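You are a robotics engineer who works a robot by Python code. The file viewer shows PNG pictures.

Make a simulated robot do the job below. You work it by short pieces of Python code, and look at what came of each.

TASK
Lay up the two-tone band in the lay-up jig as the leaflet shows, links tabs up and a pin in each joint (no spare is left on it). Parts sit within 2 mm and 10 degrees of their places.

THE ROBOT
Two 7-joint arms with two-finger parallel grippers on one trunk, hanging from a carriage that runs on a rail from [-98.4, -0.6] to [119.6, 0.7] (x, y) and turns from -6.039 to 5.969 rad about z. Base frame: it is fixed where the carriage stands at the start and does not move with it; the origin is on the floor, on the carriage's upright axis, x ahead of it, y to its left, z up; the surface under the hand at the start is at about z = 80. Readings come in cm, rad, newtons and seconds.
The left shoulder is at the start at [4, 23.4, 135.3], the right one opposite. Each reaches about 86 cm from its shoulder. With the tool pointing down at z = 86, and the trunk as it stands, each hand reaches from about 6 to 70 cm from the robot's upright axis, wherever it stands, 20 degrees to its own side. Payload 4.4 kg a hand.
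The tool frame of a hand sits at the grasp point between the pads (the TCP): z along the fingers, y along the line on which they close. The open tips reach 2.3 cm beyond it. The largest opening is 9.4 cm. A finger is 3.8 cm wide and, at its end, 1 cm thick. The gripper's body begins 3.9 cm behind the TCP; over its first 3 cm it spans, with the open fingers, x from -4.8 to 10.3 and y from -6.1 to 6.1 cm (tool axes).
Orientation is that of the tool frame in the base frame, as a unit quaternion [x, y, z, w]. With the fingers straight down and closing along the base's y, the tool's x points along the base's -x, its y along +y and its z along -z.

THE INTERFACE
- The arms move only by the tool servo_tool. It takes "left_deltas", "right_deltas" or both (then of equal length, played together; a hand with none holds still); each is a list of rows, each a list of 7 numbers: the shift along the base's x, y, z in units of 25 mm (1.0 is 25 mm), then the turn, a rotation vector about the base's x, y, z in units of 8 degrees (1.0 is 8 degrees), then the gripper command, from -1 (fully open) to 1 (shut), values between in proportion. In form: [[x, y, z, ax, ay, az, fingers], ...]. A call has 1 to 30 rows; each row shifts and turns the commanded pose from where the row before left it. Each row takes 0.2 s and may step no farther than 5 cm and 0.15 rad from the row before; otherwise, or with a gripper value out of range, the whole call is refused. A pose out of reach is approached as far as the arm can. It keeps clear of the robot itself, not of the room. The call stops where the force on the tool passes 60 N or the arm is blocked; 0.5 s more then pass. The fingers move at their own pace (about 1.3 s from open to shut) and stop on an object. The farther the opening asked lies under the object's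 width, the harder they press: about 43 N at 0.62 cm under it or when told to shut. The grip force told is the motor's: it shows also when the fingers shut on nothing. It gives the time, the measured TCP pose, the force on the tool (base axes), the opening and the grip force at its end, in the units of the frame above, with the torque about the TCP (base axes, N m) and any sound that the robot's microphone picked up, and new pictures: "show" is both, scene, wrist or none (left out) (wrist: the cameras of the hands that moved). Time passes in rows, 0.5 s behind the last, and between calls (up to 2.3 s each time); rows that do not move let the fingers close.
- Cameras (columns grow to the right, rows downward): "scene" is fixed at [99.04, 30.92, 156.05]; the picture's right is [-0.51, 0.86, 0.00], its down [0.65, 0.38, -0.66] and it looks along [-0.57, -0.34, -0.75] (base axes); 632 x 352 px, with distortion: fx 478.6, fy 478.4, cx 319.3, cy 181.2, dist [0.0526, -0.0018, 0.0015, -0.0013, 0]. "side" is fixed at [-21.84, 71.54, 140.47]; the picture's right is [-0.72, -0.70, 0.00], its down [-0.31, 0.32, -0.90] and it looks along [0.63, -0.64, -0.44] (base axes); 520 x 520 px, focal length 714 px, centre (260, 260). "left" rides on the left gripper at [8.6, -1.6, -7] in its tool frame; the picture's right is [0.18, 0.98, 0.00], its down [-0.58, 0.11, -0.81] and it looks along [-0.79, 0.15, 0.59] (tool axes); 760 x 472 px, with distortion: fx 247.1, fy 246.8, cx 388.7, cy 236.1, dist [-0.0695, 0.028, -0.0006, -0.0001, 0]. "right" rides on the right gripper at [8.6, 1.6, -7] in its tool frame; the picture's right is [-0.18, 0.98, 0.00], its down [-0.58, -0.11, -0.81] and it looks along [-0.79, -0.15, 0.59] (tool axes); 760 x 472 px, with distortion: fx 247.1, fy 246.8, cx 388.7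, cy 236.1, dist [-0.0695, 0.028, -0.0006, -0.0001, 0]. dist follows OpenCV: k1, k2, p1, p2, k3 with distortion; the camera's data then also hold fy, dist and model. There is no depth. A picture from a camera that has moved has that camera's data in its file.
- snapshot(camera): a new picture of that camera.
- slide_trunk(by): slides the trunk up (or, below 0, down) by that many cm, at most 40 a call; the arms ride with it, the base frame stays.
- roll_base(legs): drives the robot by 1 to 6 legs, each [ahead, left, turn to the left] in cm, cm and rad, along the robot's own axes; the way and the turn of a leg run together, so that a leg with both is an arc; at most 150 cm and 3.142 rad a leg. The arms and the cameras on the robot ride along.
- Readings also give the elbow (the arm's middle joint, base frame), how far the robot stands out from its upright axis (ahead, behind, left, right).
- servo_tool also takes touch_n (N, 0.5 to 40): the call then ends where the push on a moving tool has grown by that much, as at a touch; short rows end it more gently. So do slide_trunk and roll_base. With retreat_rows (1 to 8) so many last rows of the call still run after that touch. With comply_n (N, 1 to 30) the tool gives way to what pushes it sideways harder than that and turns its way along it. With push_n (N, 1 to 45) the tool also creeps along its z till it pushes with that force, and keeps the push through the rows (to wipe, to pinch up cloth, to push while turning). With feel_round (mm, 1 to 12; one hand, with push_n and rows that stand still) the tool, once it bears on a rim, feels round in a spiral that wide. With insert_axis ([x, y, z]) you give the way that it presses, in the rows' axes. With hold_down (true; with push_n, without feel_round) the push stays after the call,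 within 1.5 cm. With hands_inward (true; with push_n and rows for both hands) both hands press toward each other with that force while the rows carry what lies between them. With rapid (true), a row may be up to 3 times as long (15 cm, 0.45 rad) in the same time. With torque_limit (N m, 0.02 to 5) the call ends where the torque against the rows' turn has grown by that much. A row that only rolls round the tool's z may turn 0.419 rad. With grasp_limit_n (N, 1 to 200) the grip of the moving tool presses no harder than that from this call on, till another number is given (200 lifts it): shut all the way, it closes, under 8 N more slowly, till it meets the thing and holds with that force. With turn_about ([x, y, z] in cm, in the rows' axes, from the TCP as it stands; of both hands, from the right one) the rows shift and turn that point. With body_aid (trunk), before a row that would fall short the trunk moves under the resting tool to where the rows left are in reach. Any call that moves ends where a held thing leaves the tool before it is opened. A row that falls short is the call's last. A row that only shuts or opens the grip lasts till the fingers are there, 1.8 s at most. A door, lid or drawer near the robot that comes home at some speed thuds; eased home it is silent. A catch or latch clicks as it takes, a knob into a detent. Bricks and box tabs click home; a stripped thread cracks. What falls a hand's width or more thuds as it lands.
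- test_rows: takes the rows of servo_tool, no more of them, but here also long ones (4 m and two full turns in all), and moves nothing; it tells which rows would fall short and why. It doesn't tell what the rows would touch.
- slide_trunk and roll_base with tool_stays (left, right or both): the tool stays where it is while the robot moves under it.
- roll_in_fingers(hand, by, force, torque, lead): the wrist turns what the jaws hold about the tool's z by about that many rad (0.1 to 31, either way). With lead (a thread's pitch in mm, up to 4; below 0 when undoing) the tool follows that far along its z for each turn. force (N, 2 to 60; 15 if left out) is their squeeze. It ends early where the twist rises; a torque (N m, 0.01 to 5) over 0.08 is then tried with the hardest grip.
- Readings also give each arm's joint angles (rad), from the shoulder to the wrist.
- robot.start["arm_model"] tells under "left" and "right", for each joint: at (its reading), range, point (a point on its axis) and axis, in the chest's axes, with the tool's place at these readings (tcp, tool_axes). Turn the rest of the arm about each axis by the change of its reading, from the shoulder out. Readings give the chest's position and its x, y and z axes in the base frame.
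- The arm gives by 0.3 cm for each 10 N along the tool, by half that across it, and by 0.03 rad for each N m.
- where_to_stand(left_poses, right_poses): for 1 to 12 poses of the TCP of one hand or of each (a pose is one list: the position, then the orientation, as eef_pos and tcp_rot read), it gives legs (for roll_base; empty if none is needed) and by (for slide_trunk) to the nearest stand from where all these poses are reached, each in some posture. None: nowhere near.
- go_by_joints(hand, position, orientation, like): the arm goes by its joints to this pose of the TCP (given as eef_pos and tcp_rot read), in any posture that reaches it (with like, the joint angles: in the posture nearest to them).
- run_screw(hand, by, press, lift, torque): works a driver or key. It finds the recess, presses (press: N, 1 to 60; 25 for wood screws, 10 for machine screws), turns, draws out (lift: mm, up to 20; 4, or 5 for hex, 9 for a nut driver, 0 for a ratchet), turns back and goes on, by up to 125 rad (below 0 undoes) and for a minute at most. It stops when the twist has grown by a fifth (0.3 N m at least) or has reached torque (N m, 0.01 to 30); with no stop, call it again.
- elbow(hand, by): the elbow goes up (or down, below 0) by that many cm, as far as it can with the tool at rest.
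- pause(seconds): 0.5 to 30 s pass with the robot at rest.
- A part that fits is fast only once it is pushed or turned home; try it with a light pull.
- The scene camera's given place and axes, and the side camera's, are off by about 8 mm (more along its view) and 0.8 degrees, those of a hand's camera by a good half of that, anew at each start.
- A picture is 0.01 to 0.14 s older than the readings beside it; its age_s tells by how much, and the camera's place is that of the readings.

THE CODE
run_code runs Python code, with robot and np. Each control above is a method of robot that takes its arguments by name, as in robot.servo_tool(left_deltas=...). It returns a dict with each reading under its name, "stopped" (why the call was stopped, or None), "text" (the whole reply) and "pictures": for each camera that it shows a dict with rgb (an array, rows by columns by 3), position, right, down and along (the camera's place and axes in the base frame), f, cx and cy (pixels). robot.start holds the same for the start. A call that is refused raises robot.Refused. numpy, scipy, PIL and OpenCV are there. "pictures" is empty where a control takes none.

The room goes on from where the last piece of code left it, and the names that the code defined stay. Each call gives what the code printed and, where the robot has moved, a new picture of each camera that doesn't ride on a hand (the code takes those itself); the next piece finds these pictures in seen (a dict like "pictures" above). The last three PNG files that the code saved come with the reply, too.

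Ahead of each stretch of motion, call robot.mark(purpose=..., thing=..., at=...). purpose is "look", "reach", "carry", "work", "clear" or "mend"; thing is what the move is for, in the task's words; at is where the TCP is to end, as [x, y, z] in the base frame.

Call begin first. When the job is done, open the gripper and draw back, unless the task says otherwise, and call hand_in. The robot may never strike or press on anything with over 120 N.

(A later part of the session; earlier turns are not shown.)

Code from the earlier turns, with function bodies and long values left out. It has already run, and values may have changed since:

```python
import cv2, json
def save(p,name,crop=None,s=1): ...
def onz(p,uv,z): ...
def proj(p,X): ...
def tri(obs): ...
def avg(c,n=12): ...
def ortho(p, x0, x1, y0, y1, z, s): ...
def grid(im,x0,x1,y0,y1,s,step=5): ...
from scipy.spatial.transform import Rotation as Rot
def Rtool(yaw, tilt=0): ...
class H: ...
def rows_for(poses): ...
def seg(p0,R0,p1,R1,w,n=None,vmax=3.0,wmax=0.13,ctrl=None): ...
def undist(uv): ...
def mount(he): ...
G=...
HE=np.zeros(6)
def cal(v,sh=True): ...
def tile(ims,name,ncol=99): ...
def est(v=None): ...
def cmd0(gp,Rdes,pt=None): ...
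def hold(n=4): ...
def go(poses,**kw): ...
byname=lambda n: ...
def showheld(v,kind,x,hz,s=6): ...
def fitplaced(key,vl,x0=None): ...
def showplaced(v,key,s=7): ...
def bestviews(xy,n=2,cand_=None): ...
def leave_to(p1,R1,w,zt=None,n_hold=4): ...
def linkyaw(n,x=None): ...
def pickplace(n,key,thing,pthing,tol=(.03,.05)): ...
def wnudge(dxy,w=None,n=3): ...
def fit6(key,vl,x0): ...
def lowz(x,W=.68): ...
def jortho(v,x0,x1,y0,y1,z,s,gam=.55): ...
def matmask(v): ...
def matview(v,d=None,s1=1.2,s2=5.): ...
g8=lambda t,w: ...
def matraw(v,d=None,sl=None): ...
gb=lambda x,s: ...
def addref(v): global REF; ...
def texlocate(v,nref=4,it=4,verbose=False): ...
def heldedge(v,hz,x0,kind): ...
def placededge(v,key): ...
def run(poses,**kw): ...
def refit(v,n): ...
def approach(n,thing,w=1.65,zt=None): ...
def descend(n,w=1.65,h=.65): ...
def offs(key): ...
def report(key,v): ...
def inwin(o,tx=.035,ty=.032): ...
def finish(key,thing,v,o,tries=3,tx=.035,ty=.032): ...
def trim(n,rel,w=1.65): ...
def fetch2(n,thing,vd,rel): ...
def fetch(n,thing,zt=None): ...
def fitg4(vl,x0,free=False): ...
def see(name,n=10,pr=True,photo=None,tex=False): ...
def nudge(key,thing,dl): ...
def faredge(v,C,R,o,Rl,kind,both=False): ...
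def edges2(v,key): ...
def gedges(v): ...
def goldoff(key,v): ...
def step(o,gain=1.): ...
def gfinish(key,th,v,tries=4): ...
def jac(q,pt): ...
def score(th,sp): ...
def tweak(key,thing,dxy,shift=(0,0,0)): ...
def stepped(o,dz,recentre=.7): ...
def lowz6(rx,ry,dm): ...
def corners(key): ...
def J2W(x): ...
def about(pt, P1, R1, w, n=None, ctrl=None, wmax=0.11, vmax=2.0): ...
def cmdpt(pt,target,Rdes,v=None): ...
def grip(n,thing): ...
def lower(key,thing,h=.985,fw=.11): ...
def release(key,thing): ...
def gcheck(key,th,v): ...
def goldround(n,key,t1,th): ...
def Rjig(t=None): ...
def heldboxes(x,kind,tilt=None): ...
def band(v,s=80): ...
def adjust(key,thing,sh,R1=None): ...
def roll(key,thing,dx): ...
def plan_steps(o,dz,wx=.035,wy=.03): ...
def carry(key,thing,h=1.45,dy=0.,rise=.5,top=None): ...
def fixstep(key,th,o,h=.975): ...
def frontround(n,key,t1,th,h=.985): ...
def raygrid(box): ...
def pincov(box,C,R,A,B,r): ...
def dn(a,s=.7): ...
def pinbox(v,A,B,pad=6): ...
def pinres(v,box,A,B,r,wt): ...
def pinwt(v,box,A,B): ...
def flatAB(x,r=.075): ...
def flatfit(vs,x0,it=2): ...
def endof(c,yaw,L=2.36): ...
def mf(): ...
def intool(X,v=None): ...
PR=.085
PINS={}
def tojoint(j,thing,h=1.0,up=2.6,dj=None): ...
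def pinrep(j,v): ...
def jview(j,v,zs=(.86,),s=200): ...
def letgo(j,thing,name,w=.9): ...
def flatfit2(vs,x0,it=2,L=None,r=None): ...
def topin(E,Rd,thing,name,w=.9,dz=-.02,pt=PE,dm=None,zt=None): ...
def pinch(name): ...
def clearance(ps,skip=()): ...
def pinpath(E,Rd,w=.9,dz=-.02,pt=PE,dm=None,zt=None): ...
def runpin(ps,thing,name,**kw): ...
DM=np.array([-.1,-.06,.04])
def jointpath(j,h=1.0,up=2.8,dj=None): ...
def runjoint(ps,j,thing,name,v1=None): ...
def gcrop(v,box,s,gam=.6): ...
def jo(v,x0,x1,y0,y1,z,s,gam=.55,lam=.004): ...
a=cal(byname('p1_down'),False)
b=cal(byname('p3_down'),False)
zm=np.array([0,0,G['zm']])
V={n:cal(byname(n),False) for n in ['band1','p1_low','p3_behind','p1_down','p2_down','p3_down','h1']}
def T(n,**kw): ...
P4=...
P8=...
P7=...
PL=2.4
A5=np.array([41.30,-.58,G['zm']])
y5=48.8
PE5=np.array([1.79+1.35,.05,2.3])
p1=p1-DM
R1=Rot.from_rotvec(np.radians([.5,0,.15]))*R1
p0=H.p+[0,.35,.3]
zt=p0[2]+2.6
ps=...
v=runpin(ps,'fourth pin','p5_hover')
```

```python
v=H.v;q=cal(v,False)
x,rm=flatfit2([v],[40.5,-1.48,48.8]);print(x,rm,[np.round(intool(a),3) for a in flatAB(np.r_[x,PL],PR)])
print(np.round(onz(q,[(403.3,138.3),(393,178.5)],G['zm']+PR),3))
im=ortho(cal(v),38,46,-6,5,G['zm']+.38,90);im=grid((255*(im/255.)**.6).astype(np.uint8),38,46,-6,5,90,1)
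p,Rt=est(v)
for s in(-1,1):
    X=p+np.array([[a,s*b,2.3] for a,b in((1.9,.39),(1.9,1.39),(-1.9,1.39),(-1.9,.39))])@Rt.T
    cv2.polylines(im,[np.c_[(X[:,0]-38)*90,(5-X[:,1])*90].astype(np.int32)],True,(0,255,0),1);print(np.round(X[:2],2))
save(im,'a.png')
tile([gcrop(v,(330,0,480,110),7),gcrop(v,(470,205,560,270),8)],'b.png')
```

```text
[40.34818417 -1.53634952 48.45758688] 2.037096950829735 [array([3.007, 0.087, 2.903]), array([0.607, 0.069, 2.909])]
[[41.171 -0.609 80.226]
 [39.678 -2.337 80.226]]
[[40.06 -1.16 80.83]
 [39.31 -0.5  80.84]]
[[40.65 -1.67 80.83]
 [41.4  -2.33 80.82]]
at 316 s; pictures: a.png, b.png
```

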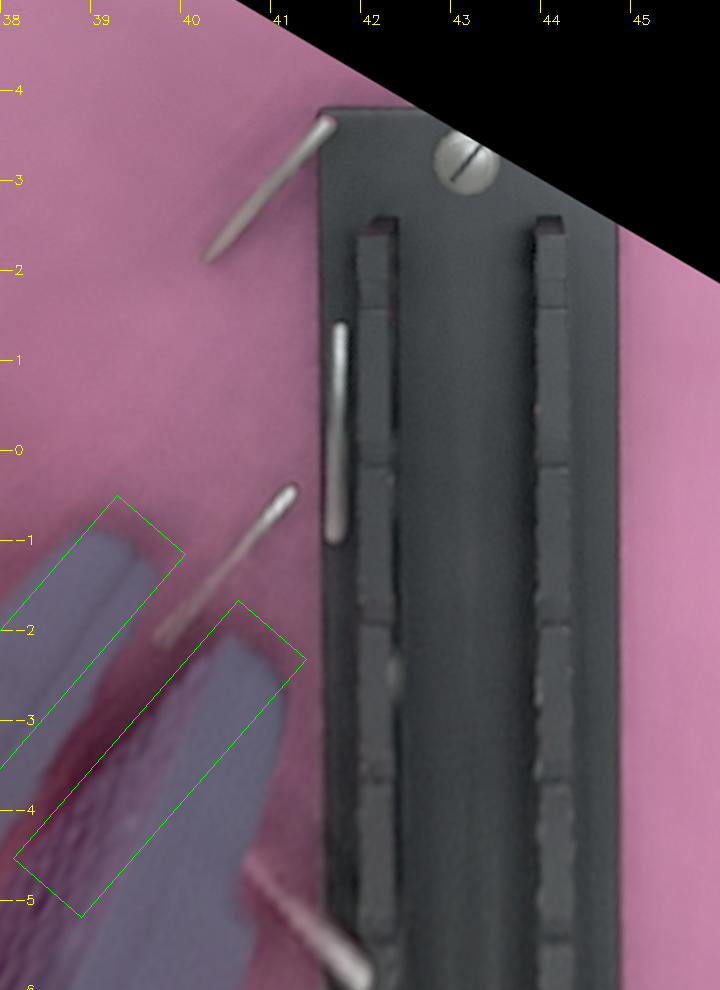

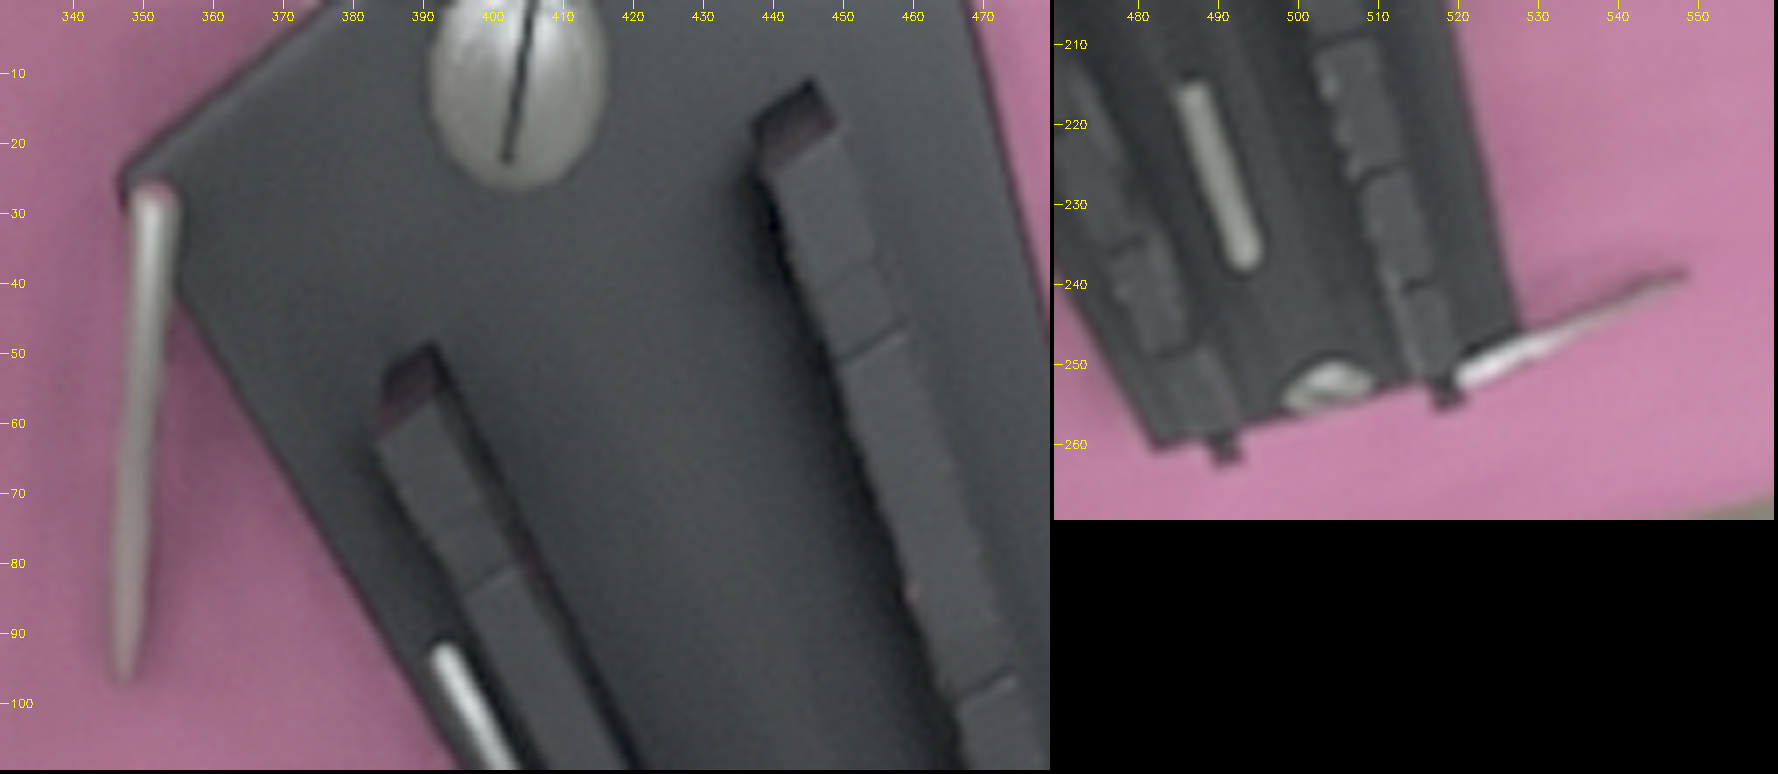

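```python
p0=H.p.copy();p1=p0-[0,0,.695+.06];robot.mark(purpose='reach',thing='fourth pin',at=[float(a) for a in p1])
go(seg(p0,H.R,p1,H.R,.7,n=4)+hold(4));print(mf())
v0=see('p5_down',tex=True);p,Rt=est(v0);print('tips',[round((p+Rt@[x,0,2.3])[2]-G['zm'],3) for x in (1.79,0,-1.79)])
ims=[gcrop(v0,(350,115,450,215),7)]
if .8<mf()[2]<7:
    go([(None,None,.09)]+hold(4));v1=see('p5_shut',tex=True);ims.append(gcrop(v1,(350,115,450,215),7))
tile(ims,'a.png')
```

```text
t 317.4  w 0.79 gf 0.0 F [0.6, -0.3, 3.7]
[ 0.28 -0.64  5.05]
p5_down d [-0.243, 0.005, 0.207] [-0.29, 0.22, -0.04] GP [39.864, -1.895, 80.253] None
tips [np.float64(0.113), np.float64(0.112), np.float64(0.112)]
 t 319.6  w 0.07 gf 12.6 F [-1.1, -1.0, 3.4]
p5_shut d [-0.237, 0.007, 0.189] [-0.22, 0.28, -0.07] GP [39.869, -1.889, 80.235] None
at 320 s; pictures: scene, side, a.png
```

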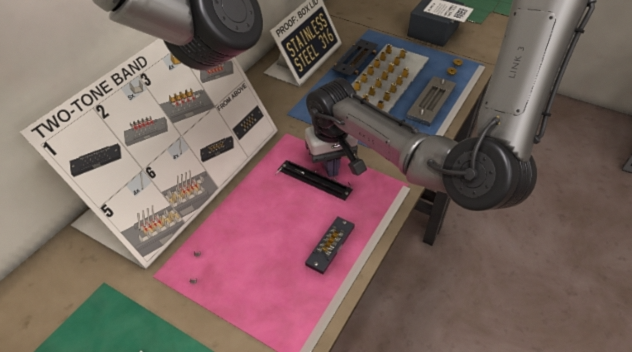

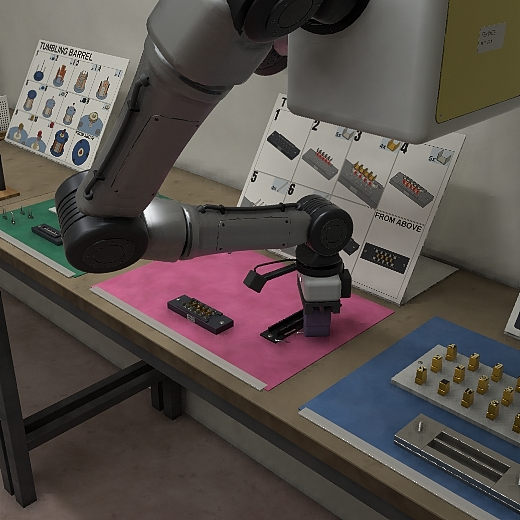

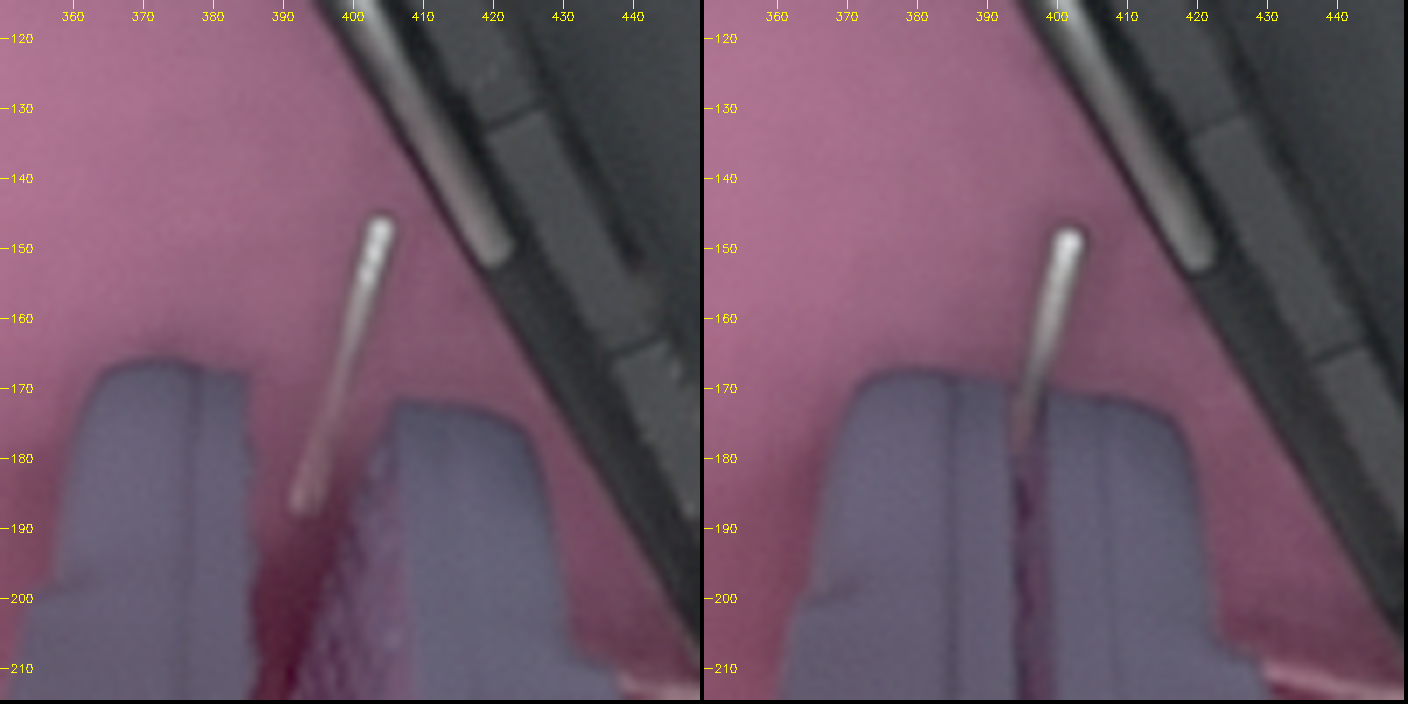

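```python
def toolpt(uv,z=2.21):
    t,R=mount(HE);d=np.r_[undist([uv])[0],1]@R;return t+d*(z-t[2])/d[2]
for n,uv in [('P1 open near',(397.5,163.7)),('P1 open far',(388,201.3)),('P5 open near',(404,145.7)),('P5 open far',(393,187.3)),('P5 shut near',(401.8,147.4)),('P1 shut',(397.6,164.6))]: print(n,np.round(toolpt(uv),3))
H.pin=np.array([1.077+(toolpt((401.8,147.4))[0]-toolpt((397.6,164.6))[0])+.03,0,2.21]);print(H.pin)
OBS=[('rail',42.2,44.38,-11.4,2.7,81.5),('base',41.52,45.02,-12.55,3.85,80.52),('jig',49.6,61.8,4.7,8.7,81.6),('tabs',52.7,58.7,5.4,7.95,82.18)]
DJ=np.array([-.18,-.02,.03])
ps=jointpath(3,h=.98,up=3.2);print(len(ps),clearance(ps[3:-4]))
v,o=runjoint(ps,3,'fourth pin','p5_low')
tile([jo(v,-1.4,2.6,-1.6,1.8,z,170) for z in(.86,o[2]+.09)]+[jo(v,-1.4,2.6,-1.6,1.8,.24,170),gcrop(v,(360,125,450,205),7)],'a.png',2)
```

```text
P1 open near [ 2.208 -0.001  2.21 ]
P1 open far [-0.179  0.021  2.21 ]
P5 open near [3.14  0.068 2.21 ]
P5 open far [0.811 0.082 2.21 ]
P5 shut near [ 3.044 -0.002  2.21 ]
P1 shut [2.162 0.013 2.21 ]
[1.98973979 0.         2.21      ]
18 {'rail': np.float64(0.91), 'base': np.float64(0.31), 'jig': np.float64(1.38), 'tabs': np.float64(0.8)}
 t 324.3  w 0.06 gf 12.9 F [-0.3, -0.3, 0.1]
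[ 0.24  0.11 -0.2 ]
p5_low pin-joint dx -0.016 dy 0.026 tips 0.963 yaw -0.01 pitch -0.51 d [-0.21  0.03  0.03] (1.21, 4)
at 324 s; pictures: scene, side, a.png
```

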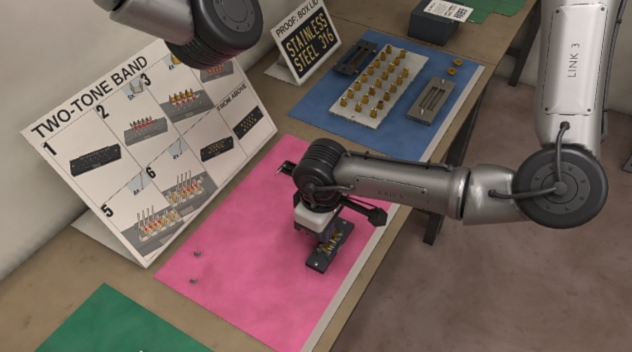

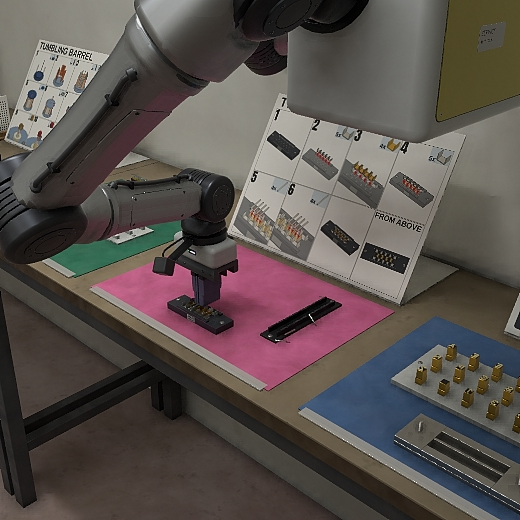

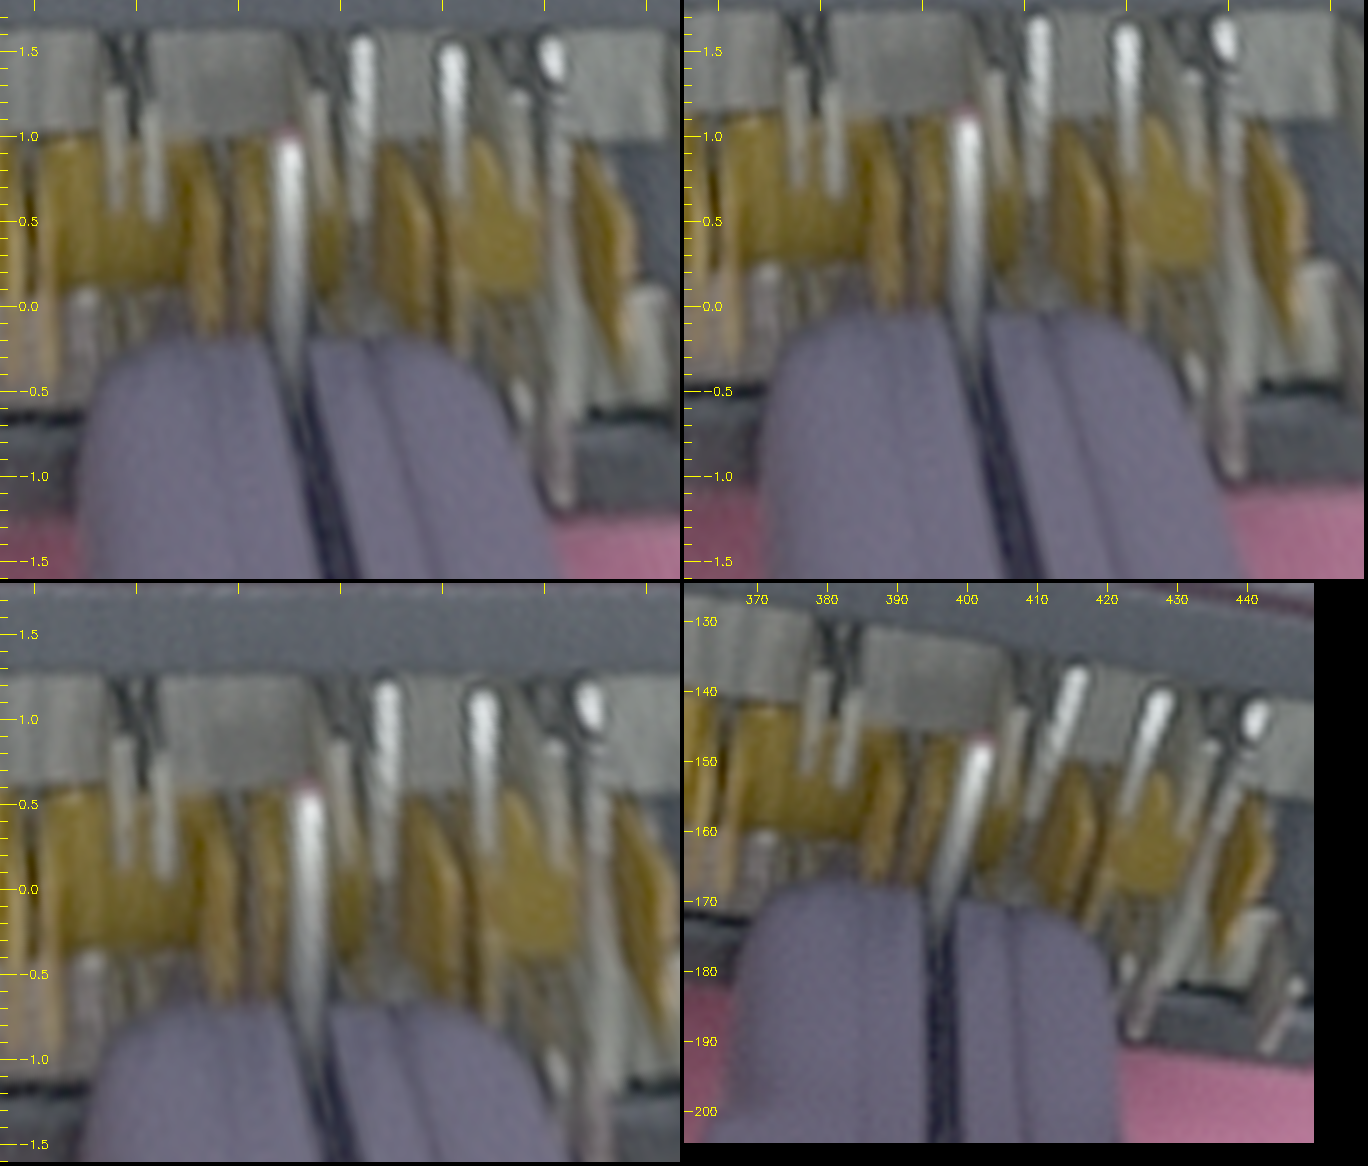

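```python
v=letgo(3,'fourth pin','p5_open',w=.8);v=see('p5_open2',n=30,pr=False)
tile([jo(v,-1.0,2.8,-1.6,1.6,.24,250),gcrop(v,(370,125,430,195),11,.5)],'a.png')
```

```text
t 325.7  w 0.76 gf 0.1 F [0.0, -0.5, 0.9]
p5_open d [-0.209, 0.026, 0.028] [-0.51, 0.18, -0.01] GP [55.919, 5.985, 82.277] (1.13, 2)
at 326 s; pictures: scene, side, a.png
```

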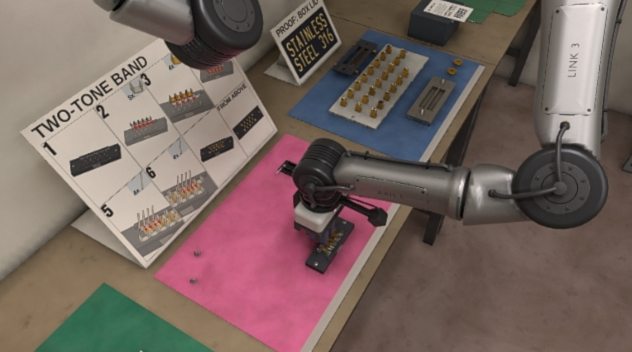

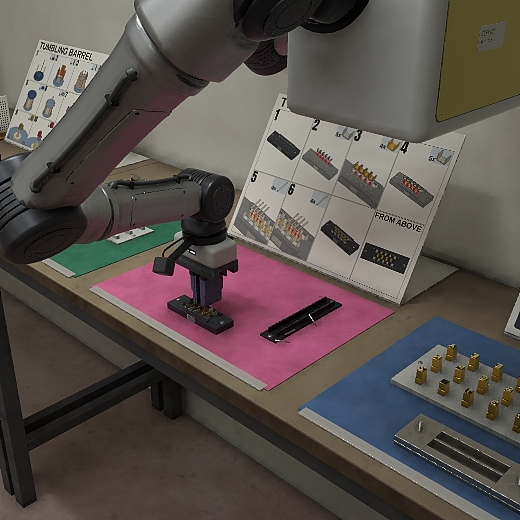

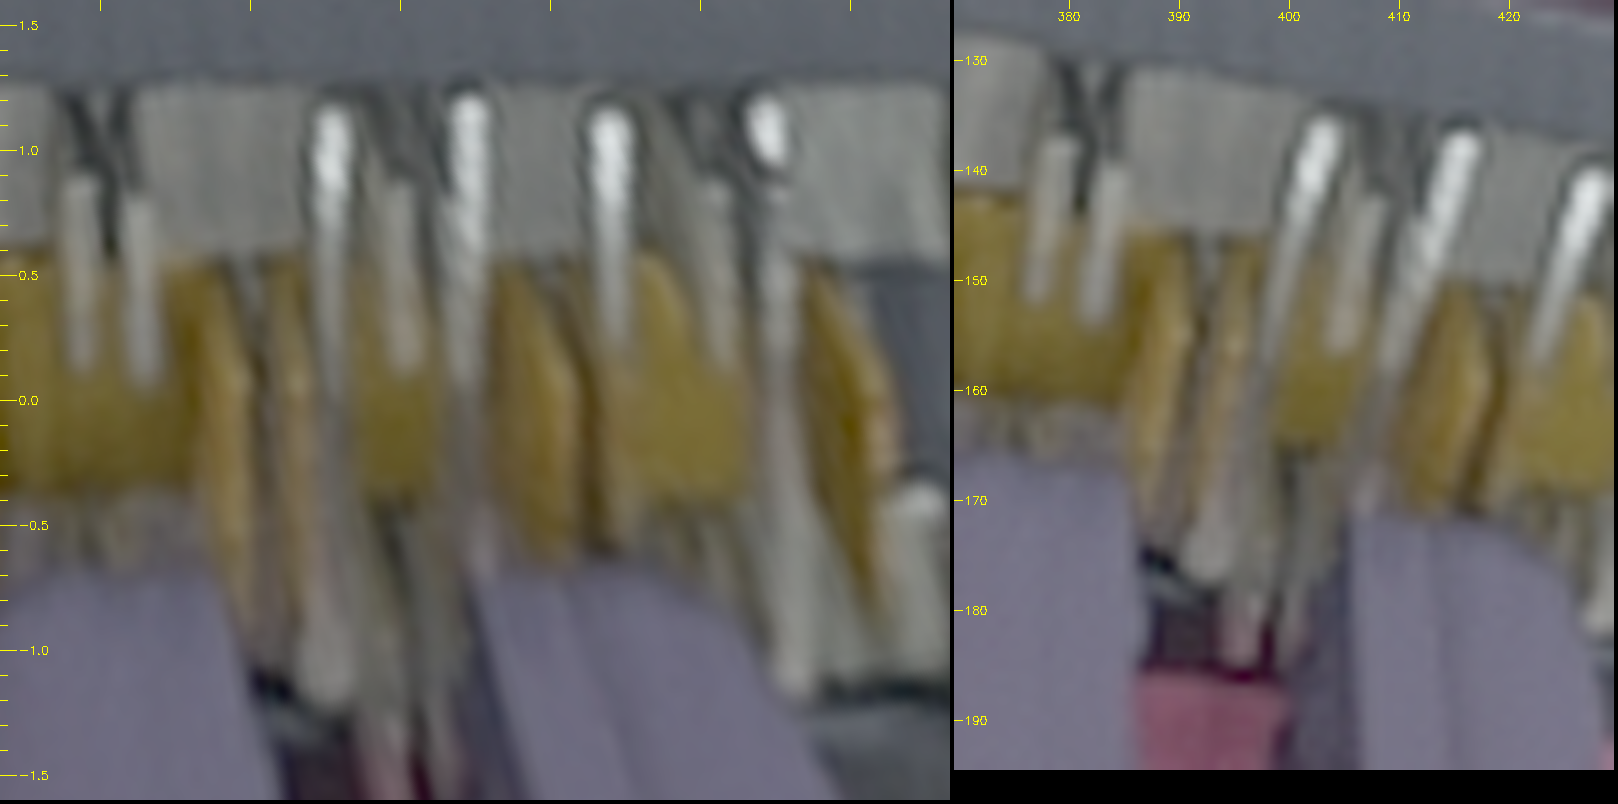

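```python
PINS[3]='P5'
for n in('p5_hover','p5_down'): V[n]=cal(byname(n),False)
F4=onz(V['p5_hover'],[(347.3,96.5)],G['zm']+PR+.05)[0];T4=onz(V['p5_hover'],[(351.5,27.5)],G['zm']+.52)[0];print(F4,T4,np.linalg.norm(F4-T4),np.degrees(np.arctan2(*(T4-F4)[1::-1])))
DM=np.array([-.18,0,.0])
ps=pinpath(np.r_[F4[:2],G['zm']],Rtool(40),w=.65,dz=.7,pt=np.array([1.2,.1,2.3]),zt=H.p[2]+1.4)
print(len(ps),clearance(ps[2:]),robot.test_rows(left_deltas=rows_for(ps))['text'][:200])
v=runpin(ps,'fifth pin','p4_hover')
def foot(v,x0,x1,y0,y1,z,s=90,w=None):
    im=ortho(cal(v),x0,x1,y0,y1,G['zm']+z,s);im=grid((255*(im/255.)**.6).astype(np.uint8),x0,x1,y0,y1,s,1);p,Rt=est(v);w=v['w'] if w is None else w
    for sg in(-1,1):
        X=p+np.array([[a,sg*b,2.3] for a,b in((1.9,w/2),(1.9,w/2+1),(-1.9,w/2+1),(-1.9,w/2))])@Rt.T
        cv2.polylines(im,[np.c_[(X[:,0]-x0)*s,(y1-X[:,1])*s].astype(np.int32)],True,(0,255,0),1);print(np.round(X[:2]-zm,2).tolist())
    return im
tile([gcrop(v,(340,80,480,220),6),foot(v,38,45,-2,6,.38,100)],'a.png');save(cal(v),'b.png',s=2)
```

```text
[40.19602908  2.03164535 80.2755645 ] [41.68191989  3.68164664 80.6605645 ] 2.2535751122714194 47.99572416577147
19 {'rail': np.float64(0.61), 'base': np.float64(0.32), 'jig': np.float64(0.77), 'tabs': np.float64(0.19)} every row is in reach
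 t 330.6  w 0.76 gf 0.1 F [-0.3, -0.6, 0.3]
p4_hover d [-0.166, 0.036, 0.005] [-0.5, 0.22, -0.22] GP [40.176, 2.176, 80.842] None
F [-0.04 -0.32 -0.17] tips [np.float64(0.699), np.float64(0.705), np.float64(0.71)]
[[40.43, 2.88, 0.7], [39.79, 3.65, 0.7]]
[[40.92, 2.3, 0.7], [41.56, 1.53, 0.7]]
at 331 s; pictures: scene, side, a.png, b.png
```

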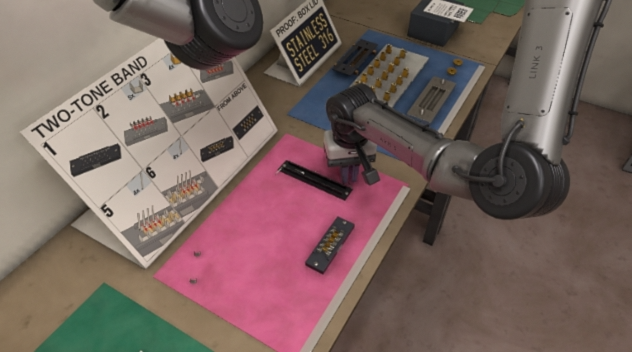

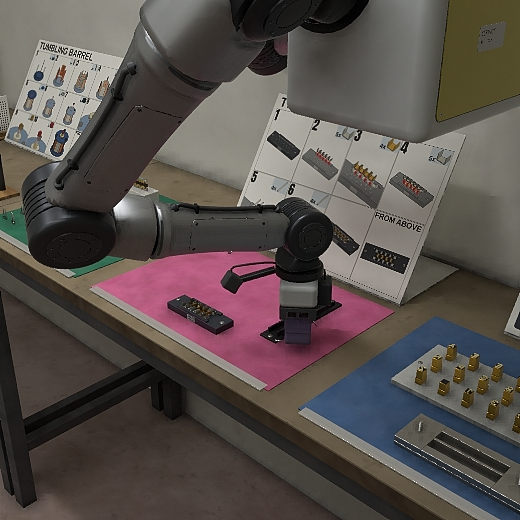

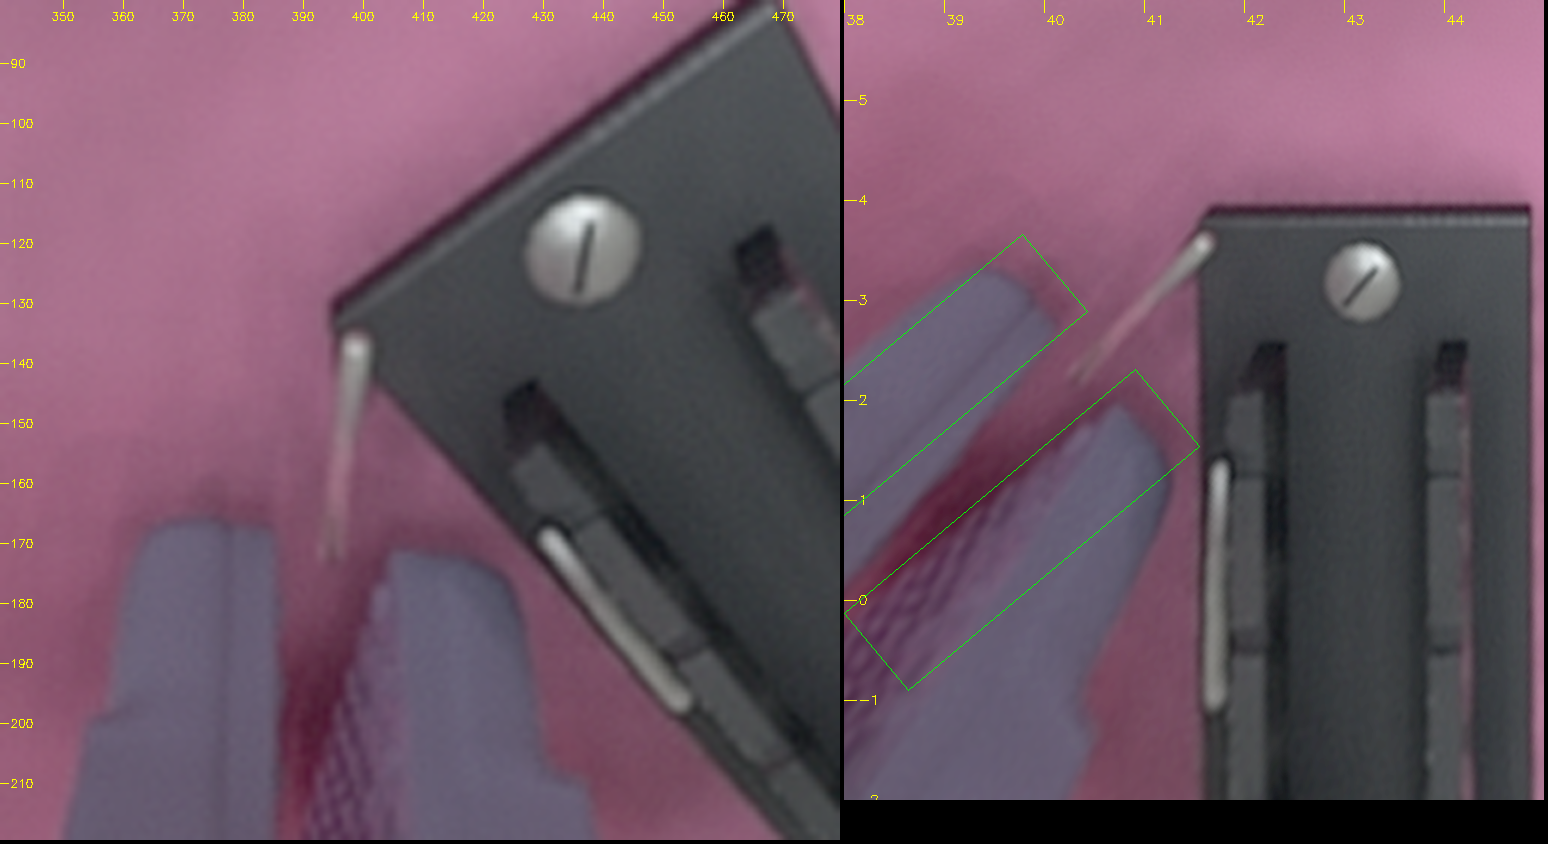

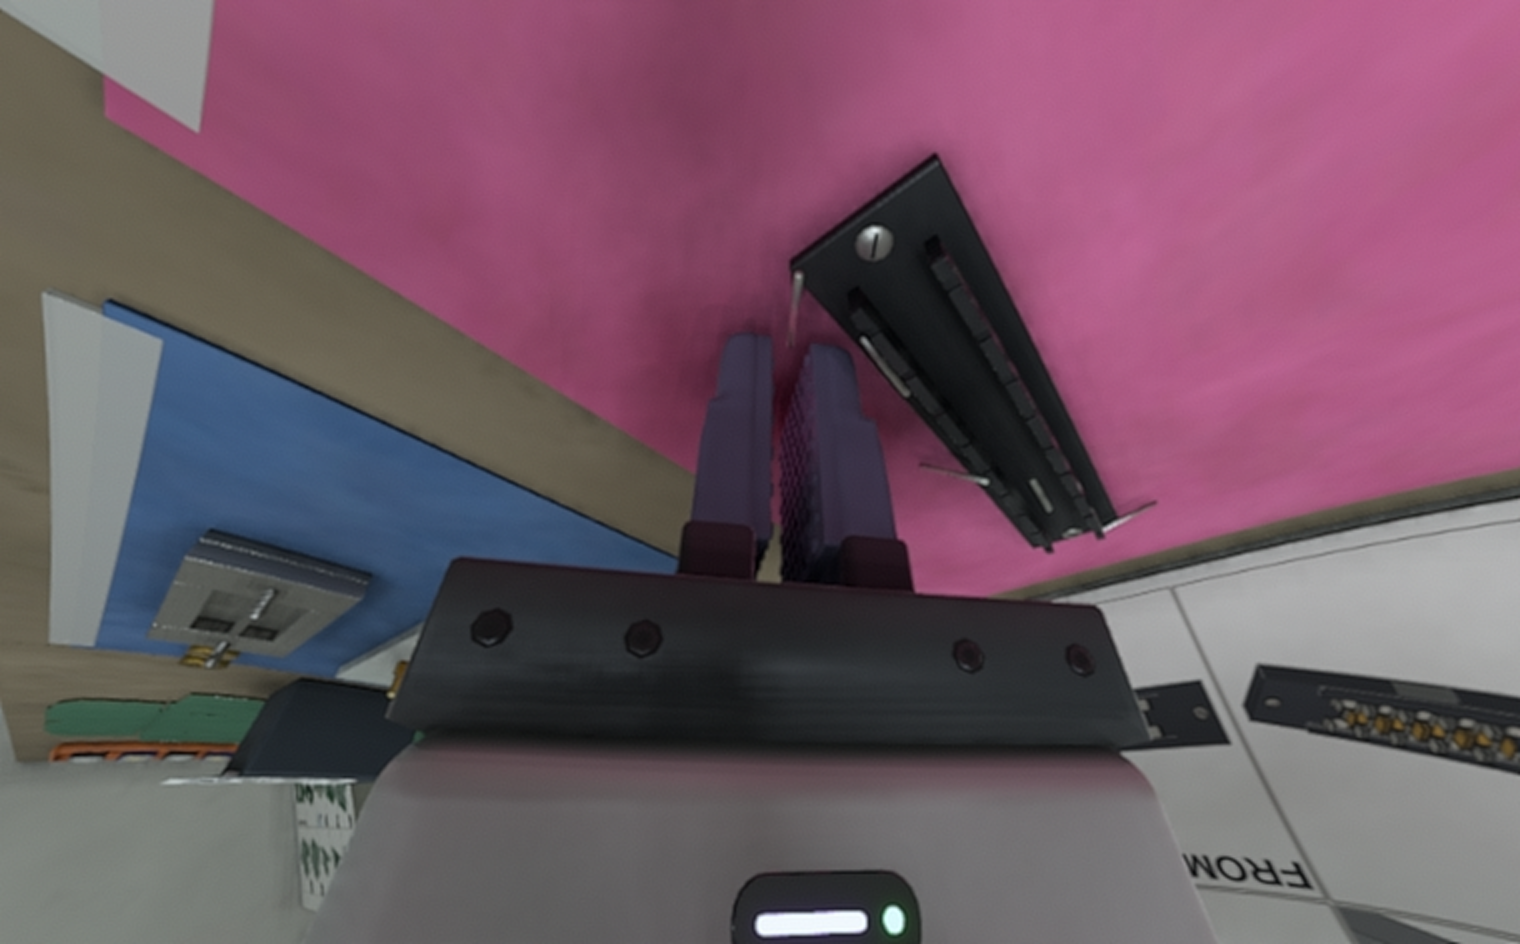

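```python
v=H.v;V['p4_hover']=cal(v,False)
F4=onz(V['p4_hover'],[(394.7,172.7)],G['zm']+PR)[0];print(F4,intool(F4))
X=T('P4 top',p4_hover=(398.9,136),p5_hover=(351.5,27.5),band1=(35,40));print(intool(X))
p0=H.p.copy();p1=p0+[-.11,.0,-.72];robot.mark(purpose='reach',thing='fifth pin',at=[float(a) for a in p1])
go(seg(p0,H.R,p1,H.R,.65,n=5,ctrl=[p0+[-.15,0,-.1]])+hold(4));print(mf())
v0=see('p4_down',tex=True);p,Rt=est(v0);print('tips',[round((p+Rt@[x,0,2.3])[2]-G['zm'],3) for x in (1.79,0,-1.79)])
tile([gcrop(v0,(350,115,450,215),8),foot(v0,38,45,-2,6,.38,100)],'a.png')
```

```text
[40.15363311  2.01550029 80.2255645 ] [1.13197905 0.11015265 2.91613937]
P4 top [41.684  3.677  0.522] 0.5
[ 3.3703742  -0.18327437  2.47337202]
 t 332.5  w 0.76 gf 0.0 F [-0.1, 0.4, 0.1]
[-0.13 -0.13  0.01]
p4_down d [-0.204, -0.003, 0.055] [-0.48, 0.19, -0.23] GP [40.029, 2.137, 80.173] None
tips [np.float64(0.031), np.float64(0.035), np.float64(0.039)]
[[40.28, 2.85, 0.03], [39.64, 3.61, 0.03]]
[[40.77, 2.26, 0.03], [41.41, 1.5, 0.03]]
at 333 s; pictures: scene, side, a.png
```

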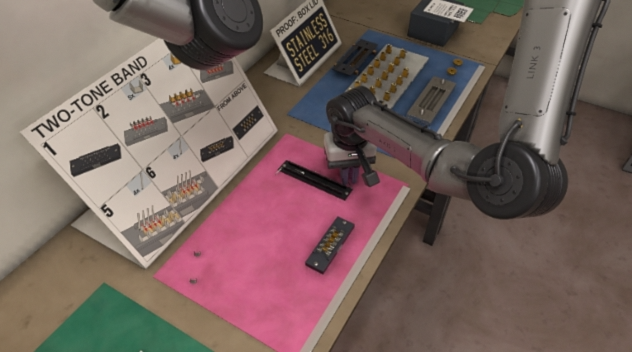

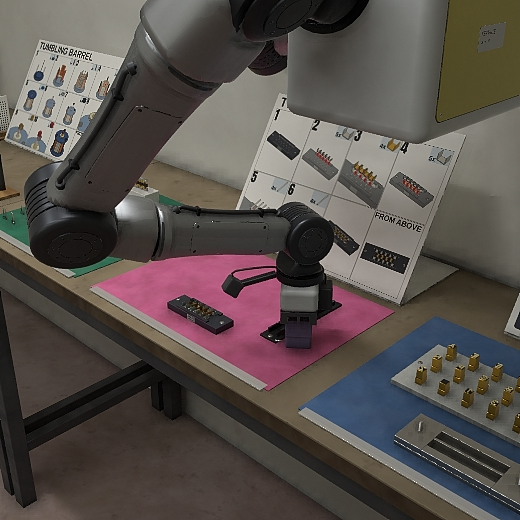

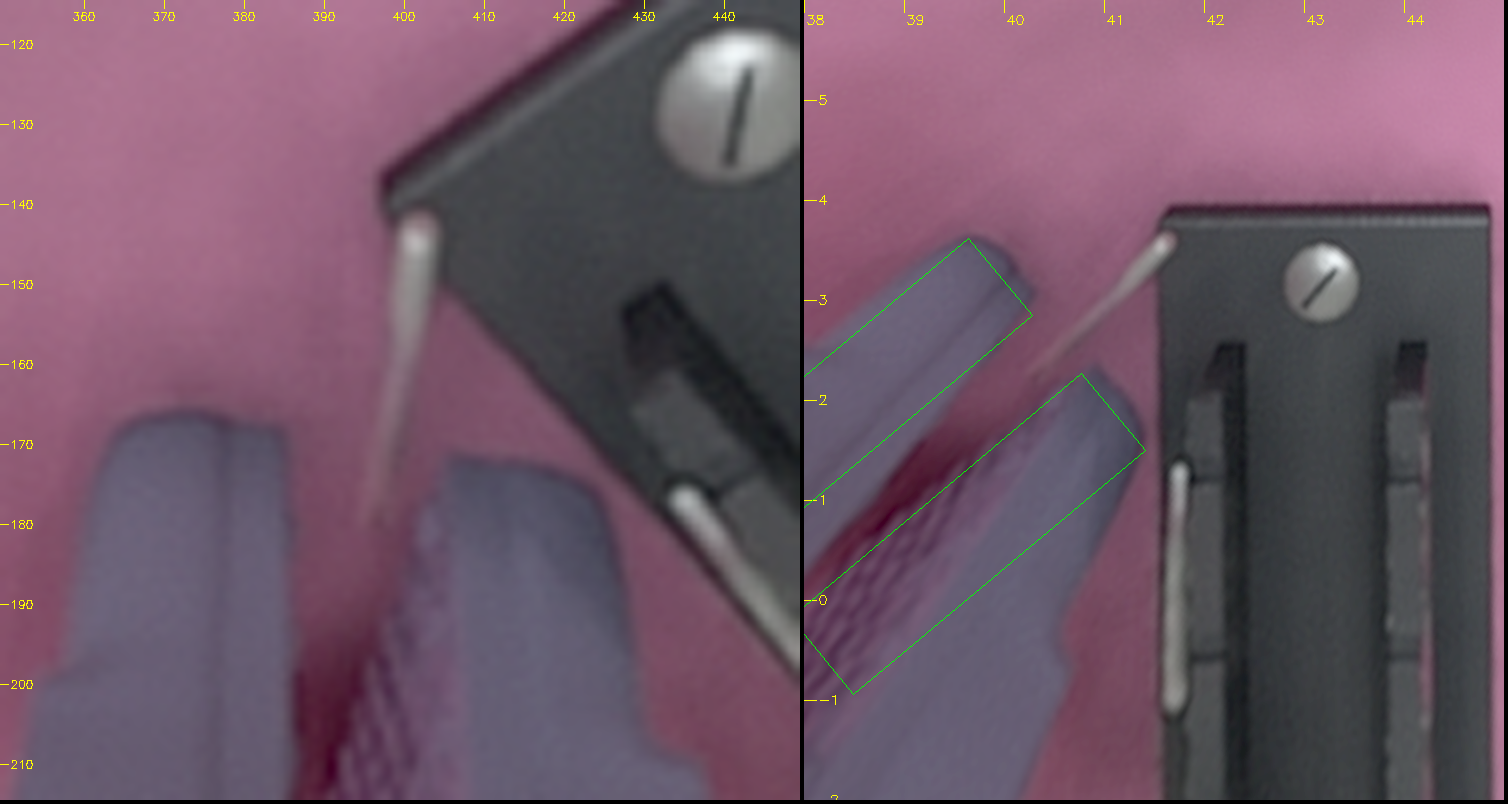

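```python
go([(H.p-[0,0,.08],None,None)]+hold(2)+[(None,None,.09)]+hold(4));print(mf())
v1=see('p4_shut',tex=True,n=20)
tile([gcrop(v0,(360,120,440,200),9),gcrop(v1,(360,120,440,200),9)],'a.png')
```

```text
t 334.6  w 0.12 gf 5.3 F [0.3, -1.2, 2.0]
[ 0.39 -0.64  2.69]
p4_shut d [-0.149, -0.051, 0.123] [-0.32, 0.03, -0.31] GP [40.092, 2.093, 80.166] None
at 335 s; pictures: scene, side, a.png
```

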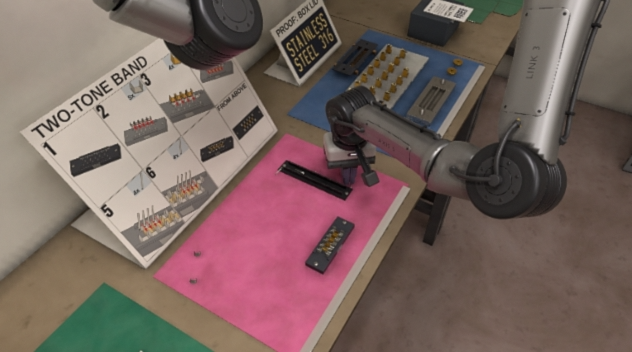

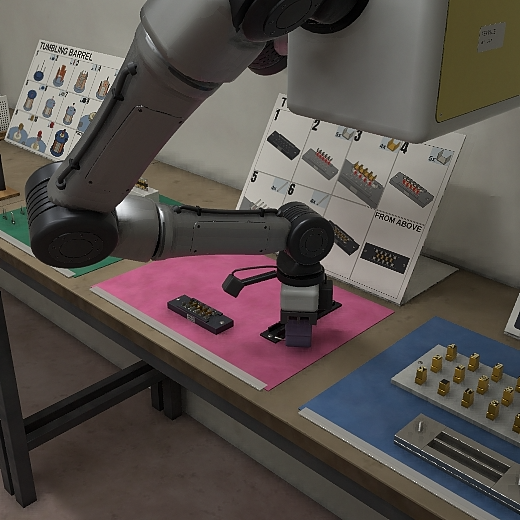

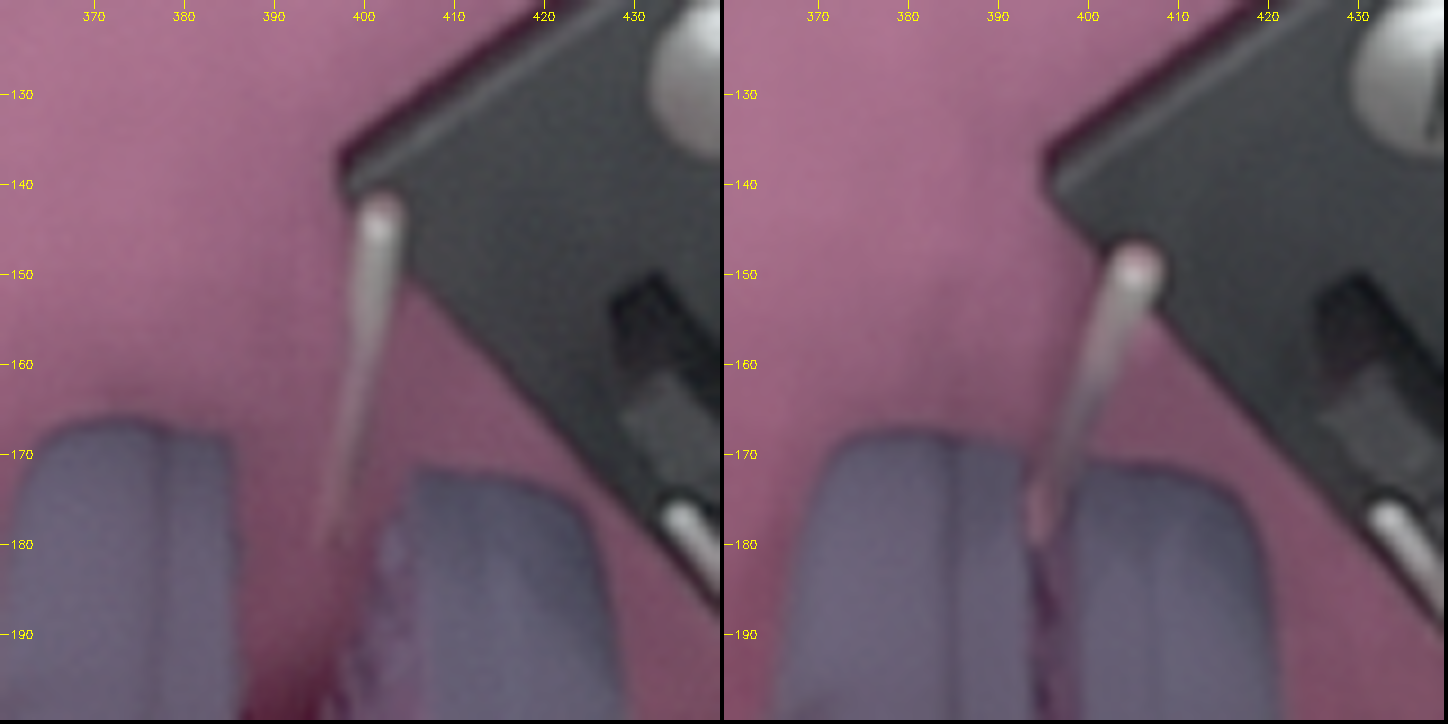

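```python
def endon(uv,Fp,L=2.4):
    t,R=mount(HE);d=np.r_[undist([uv])[0],1]@R;d/=np.linalg.norm(d);w=t-Fp;b=w@d;q=b*b-w@w+L*L
    return [t+d*(-b+s*np.sqrt(max(q,0))) for s in(-1,1)]
for fu,tu in(((395.6,179.7),(401.7,143)),((394.7,179.5),(405.5,148.3))):
  for z in(2.21,2.15):
    Fp=toolpt(fu,z);E=endon(tu,Fp)[0];print(np.round(Fp,3),np.round(E,3),'pitch',round(np.degrees(np.arcsin((Fp[2]-E[2])/2.4)),1))
sd=avg('side',20);sc=avg('scene',20)
p,Rt=est();X=p+Rt@[2.5,0,1.8]
ims=[]
for q in(sd,sc):
    u=proj(q,X)[0].astype(int);ims.append(cv2.resize((255*(q['rgb'][u[1]-25:u[1]+25,u[0]-30:u[0]+30]/255.)**.6).astype(np.uint8),None,fx=12,fy=12,interpolation=cv2.INTER_CUBIC))
tile(ims,'a.png')
```

```text
[1.3   0.106 2.21 ] [ 3.612 -0.159  1.623] pitch 14.2
[1.351 0.094 2.15 ] [ 3.659 -0.172  1.548] pitch 14.5
[1.305 0.062 2.21 ] [ 3.561 -0.008  1.396] pitch 19.8
[1.355 0.051 2.15 ] [ 3.608 -0.023  1.324] pitch 20.1
at 335 s; pictures: a.png
```

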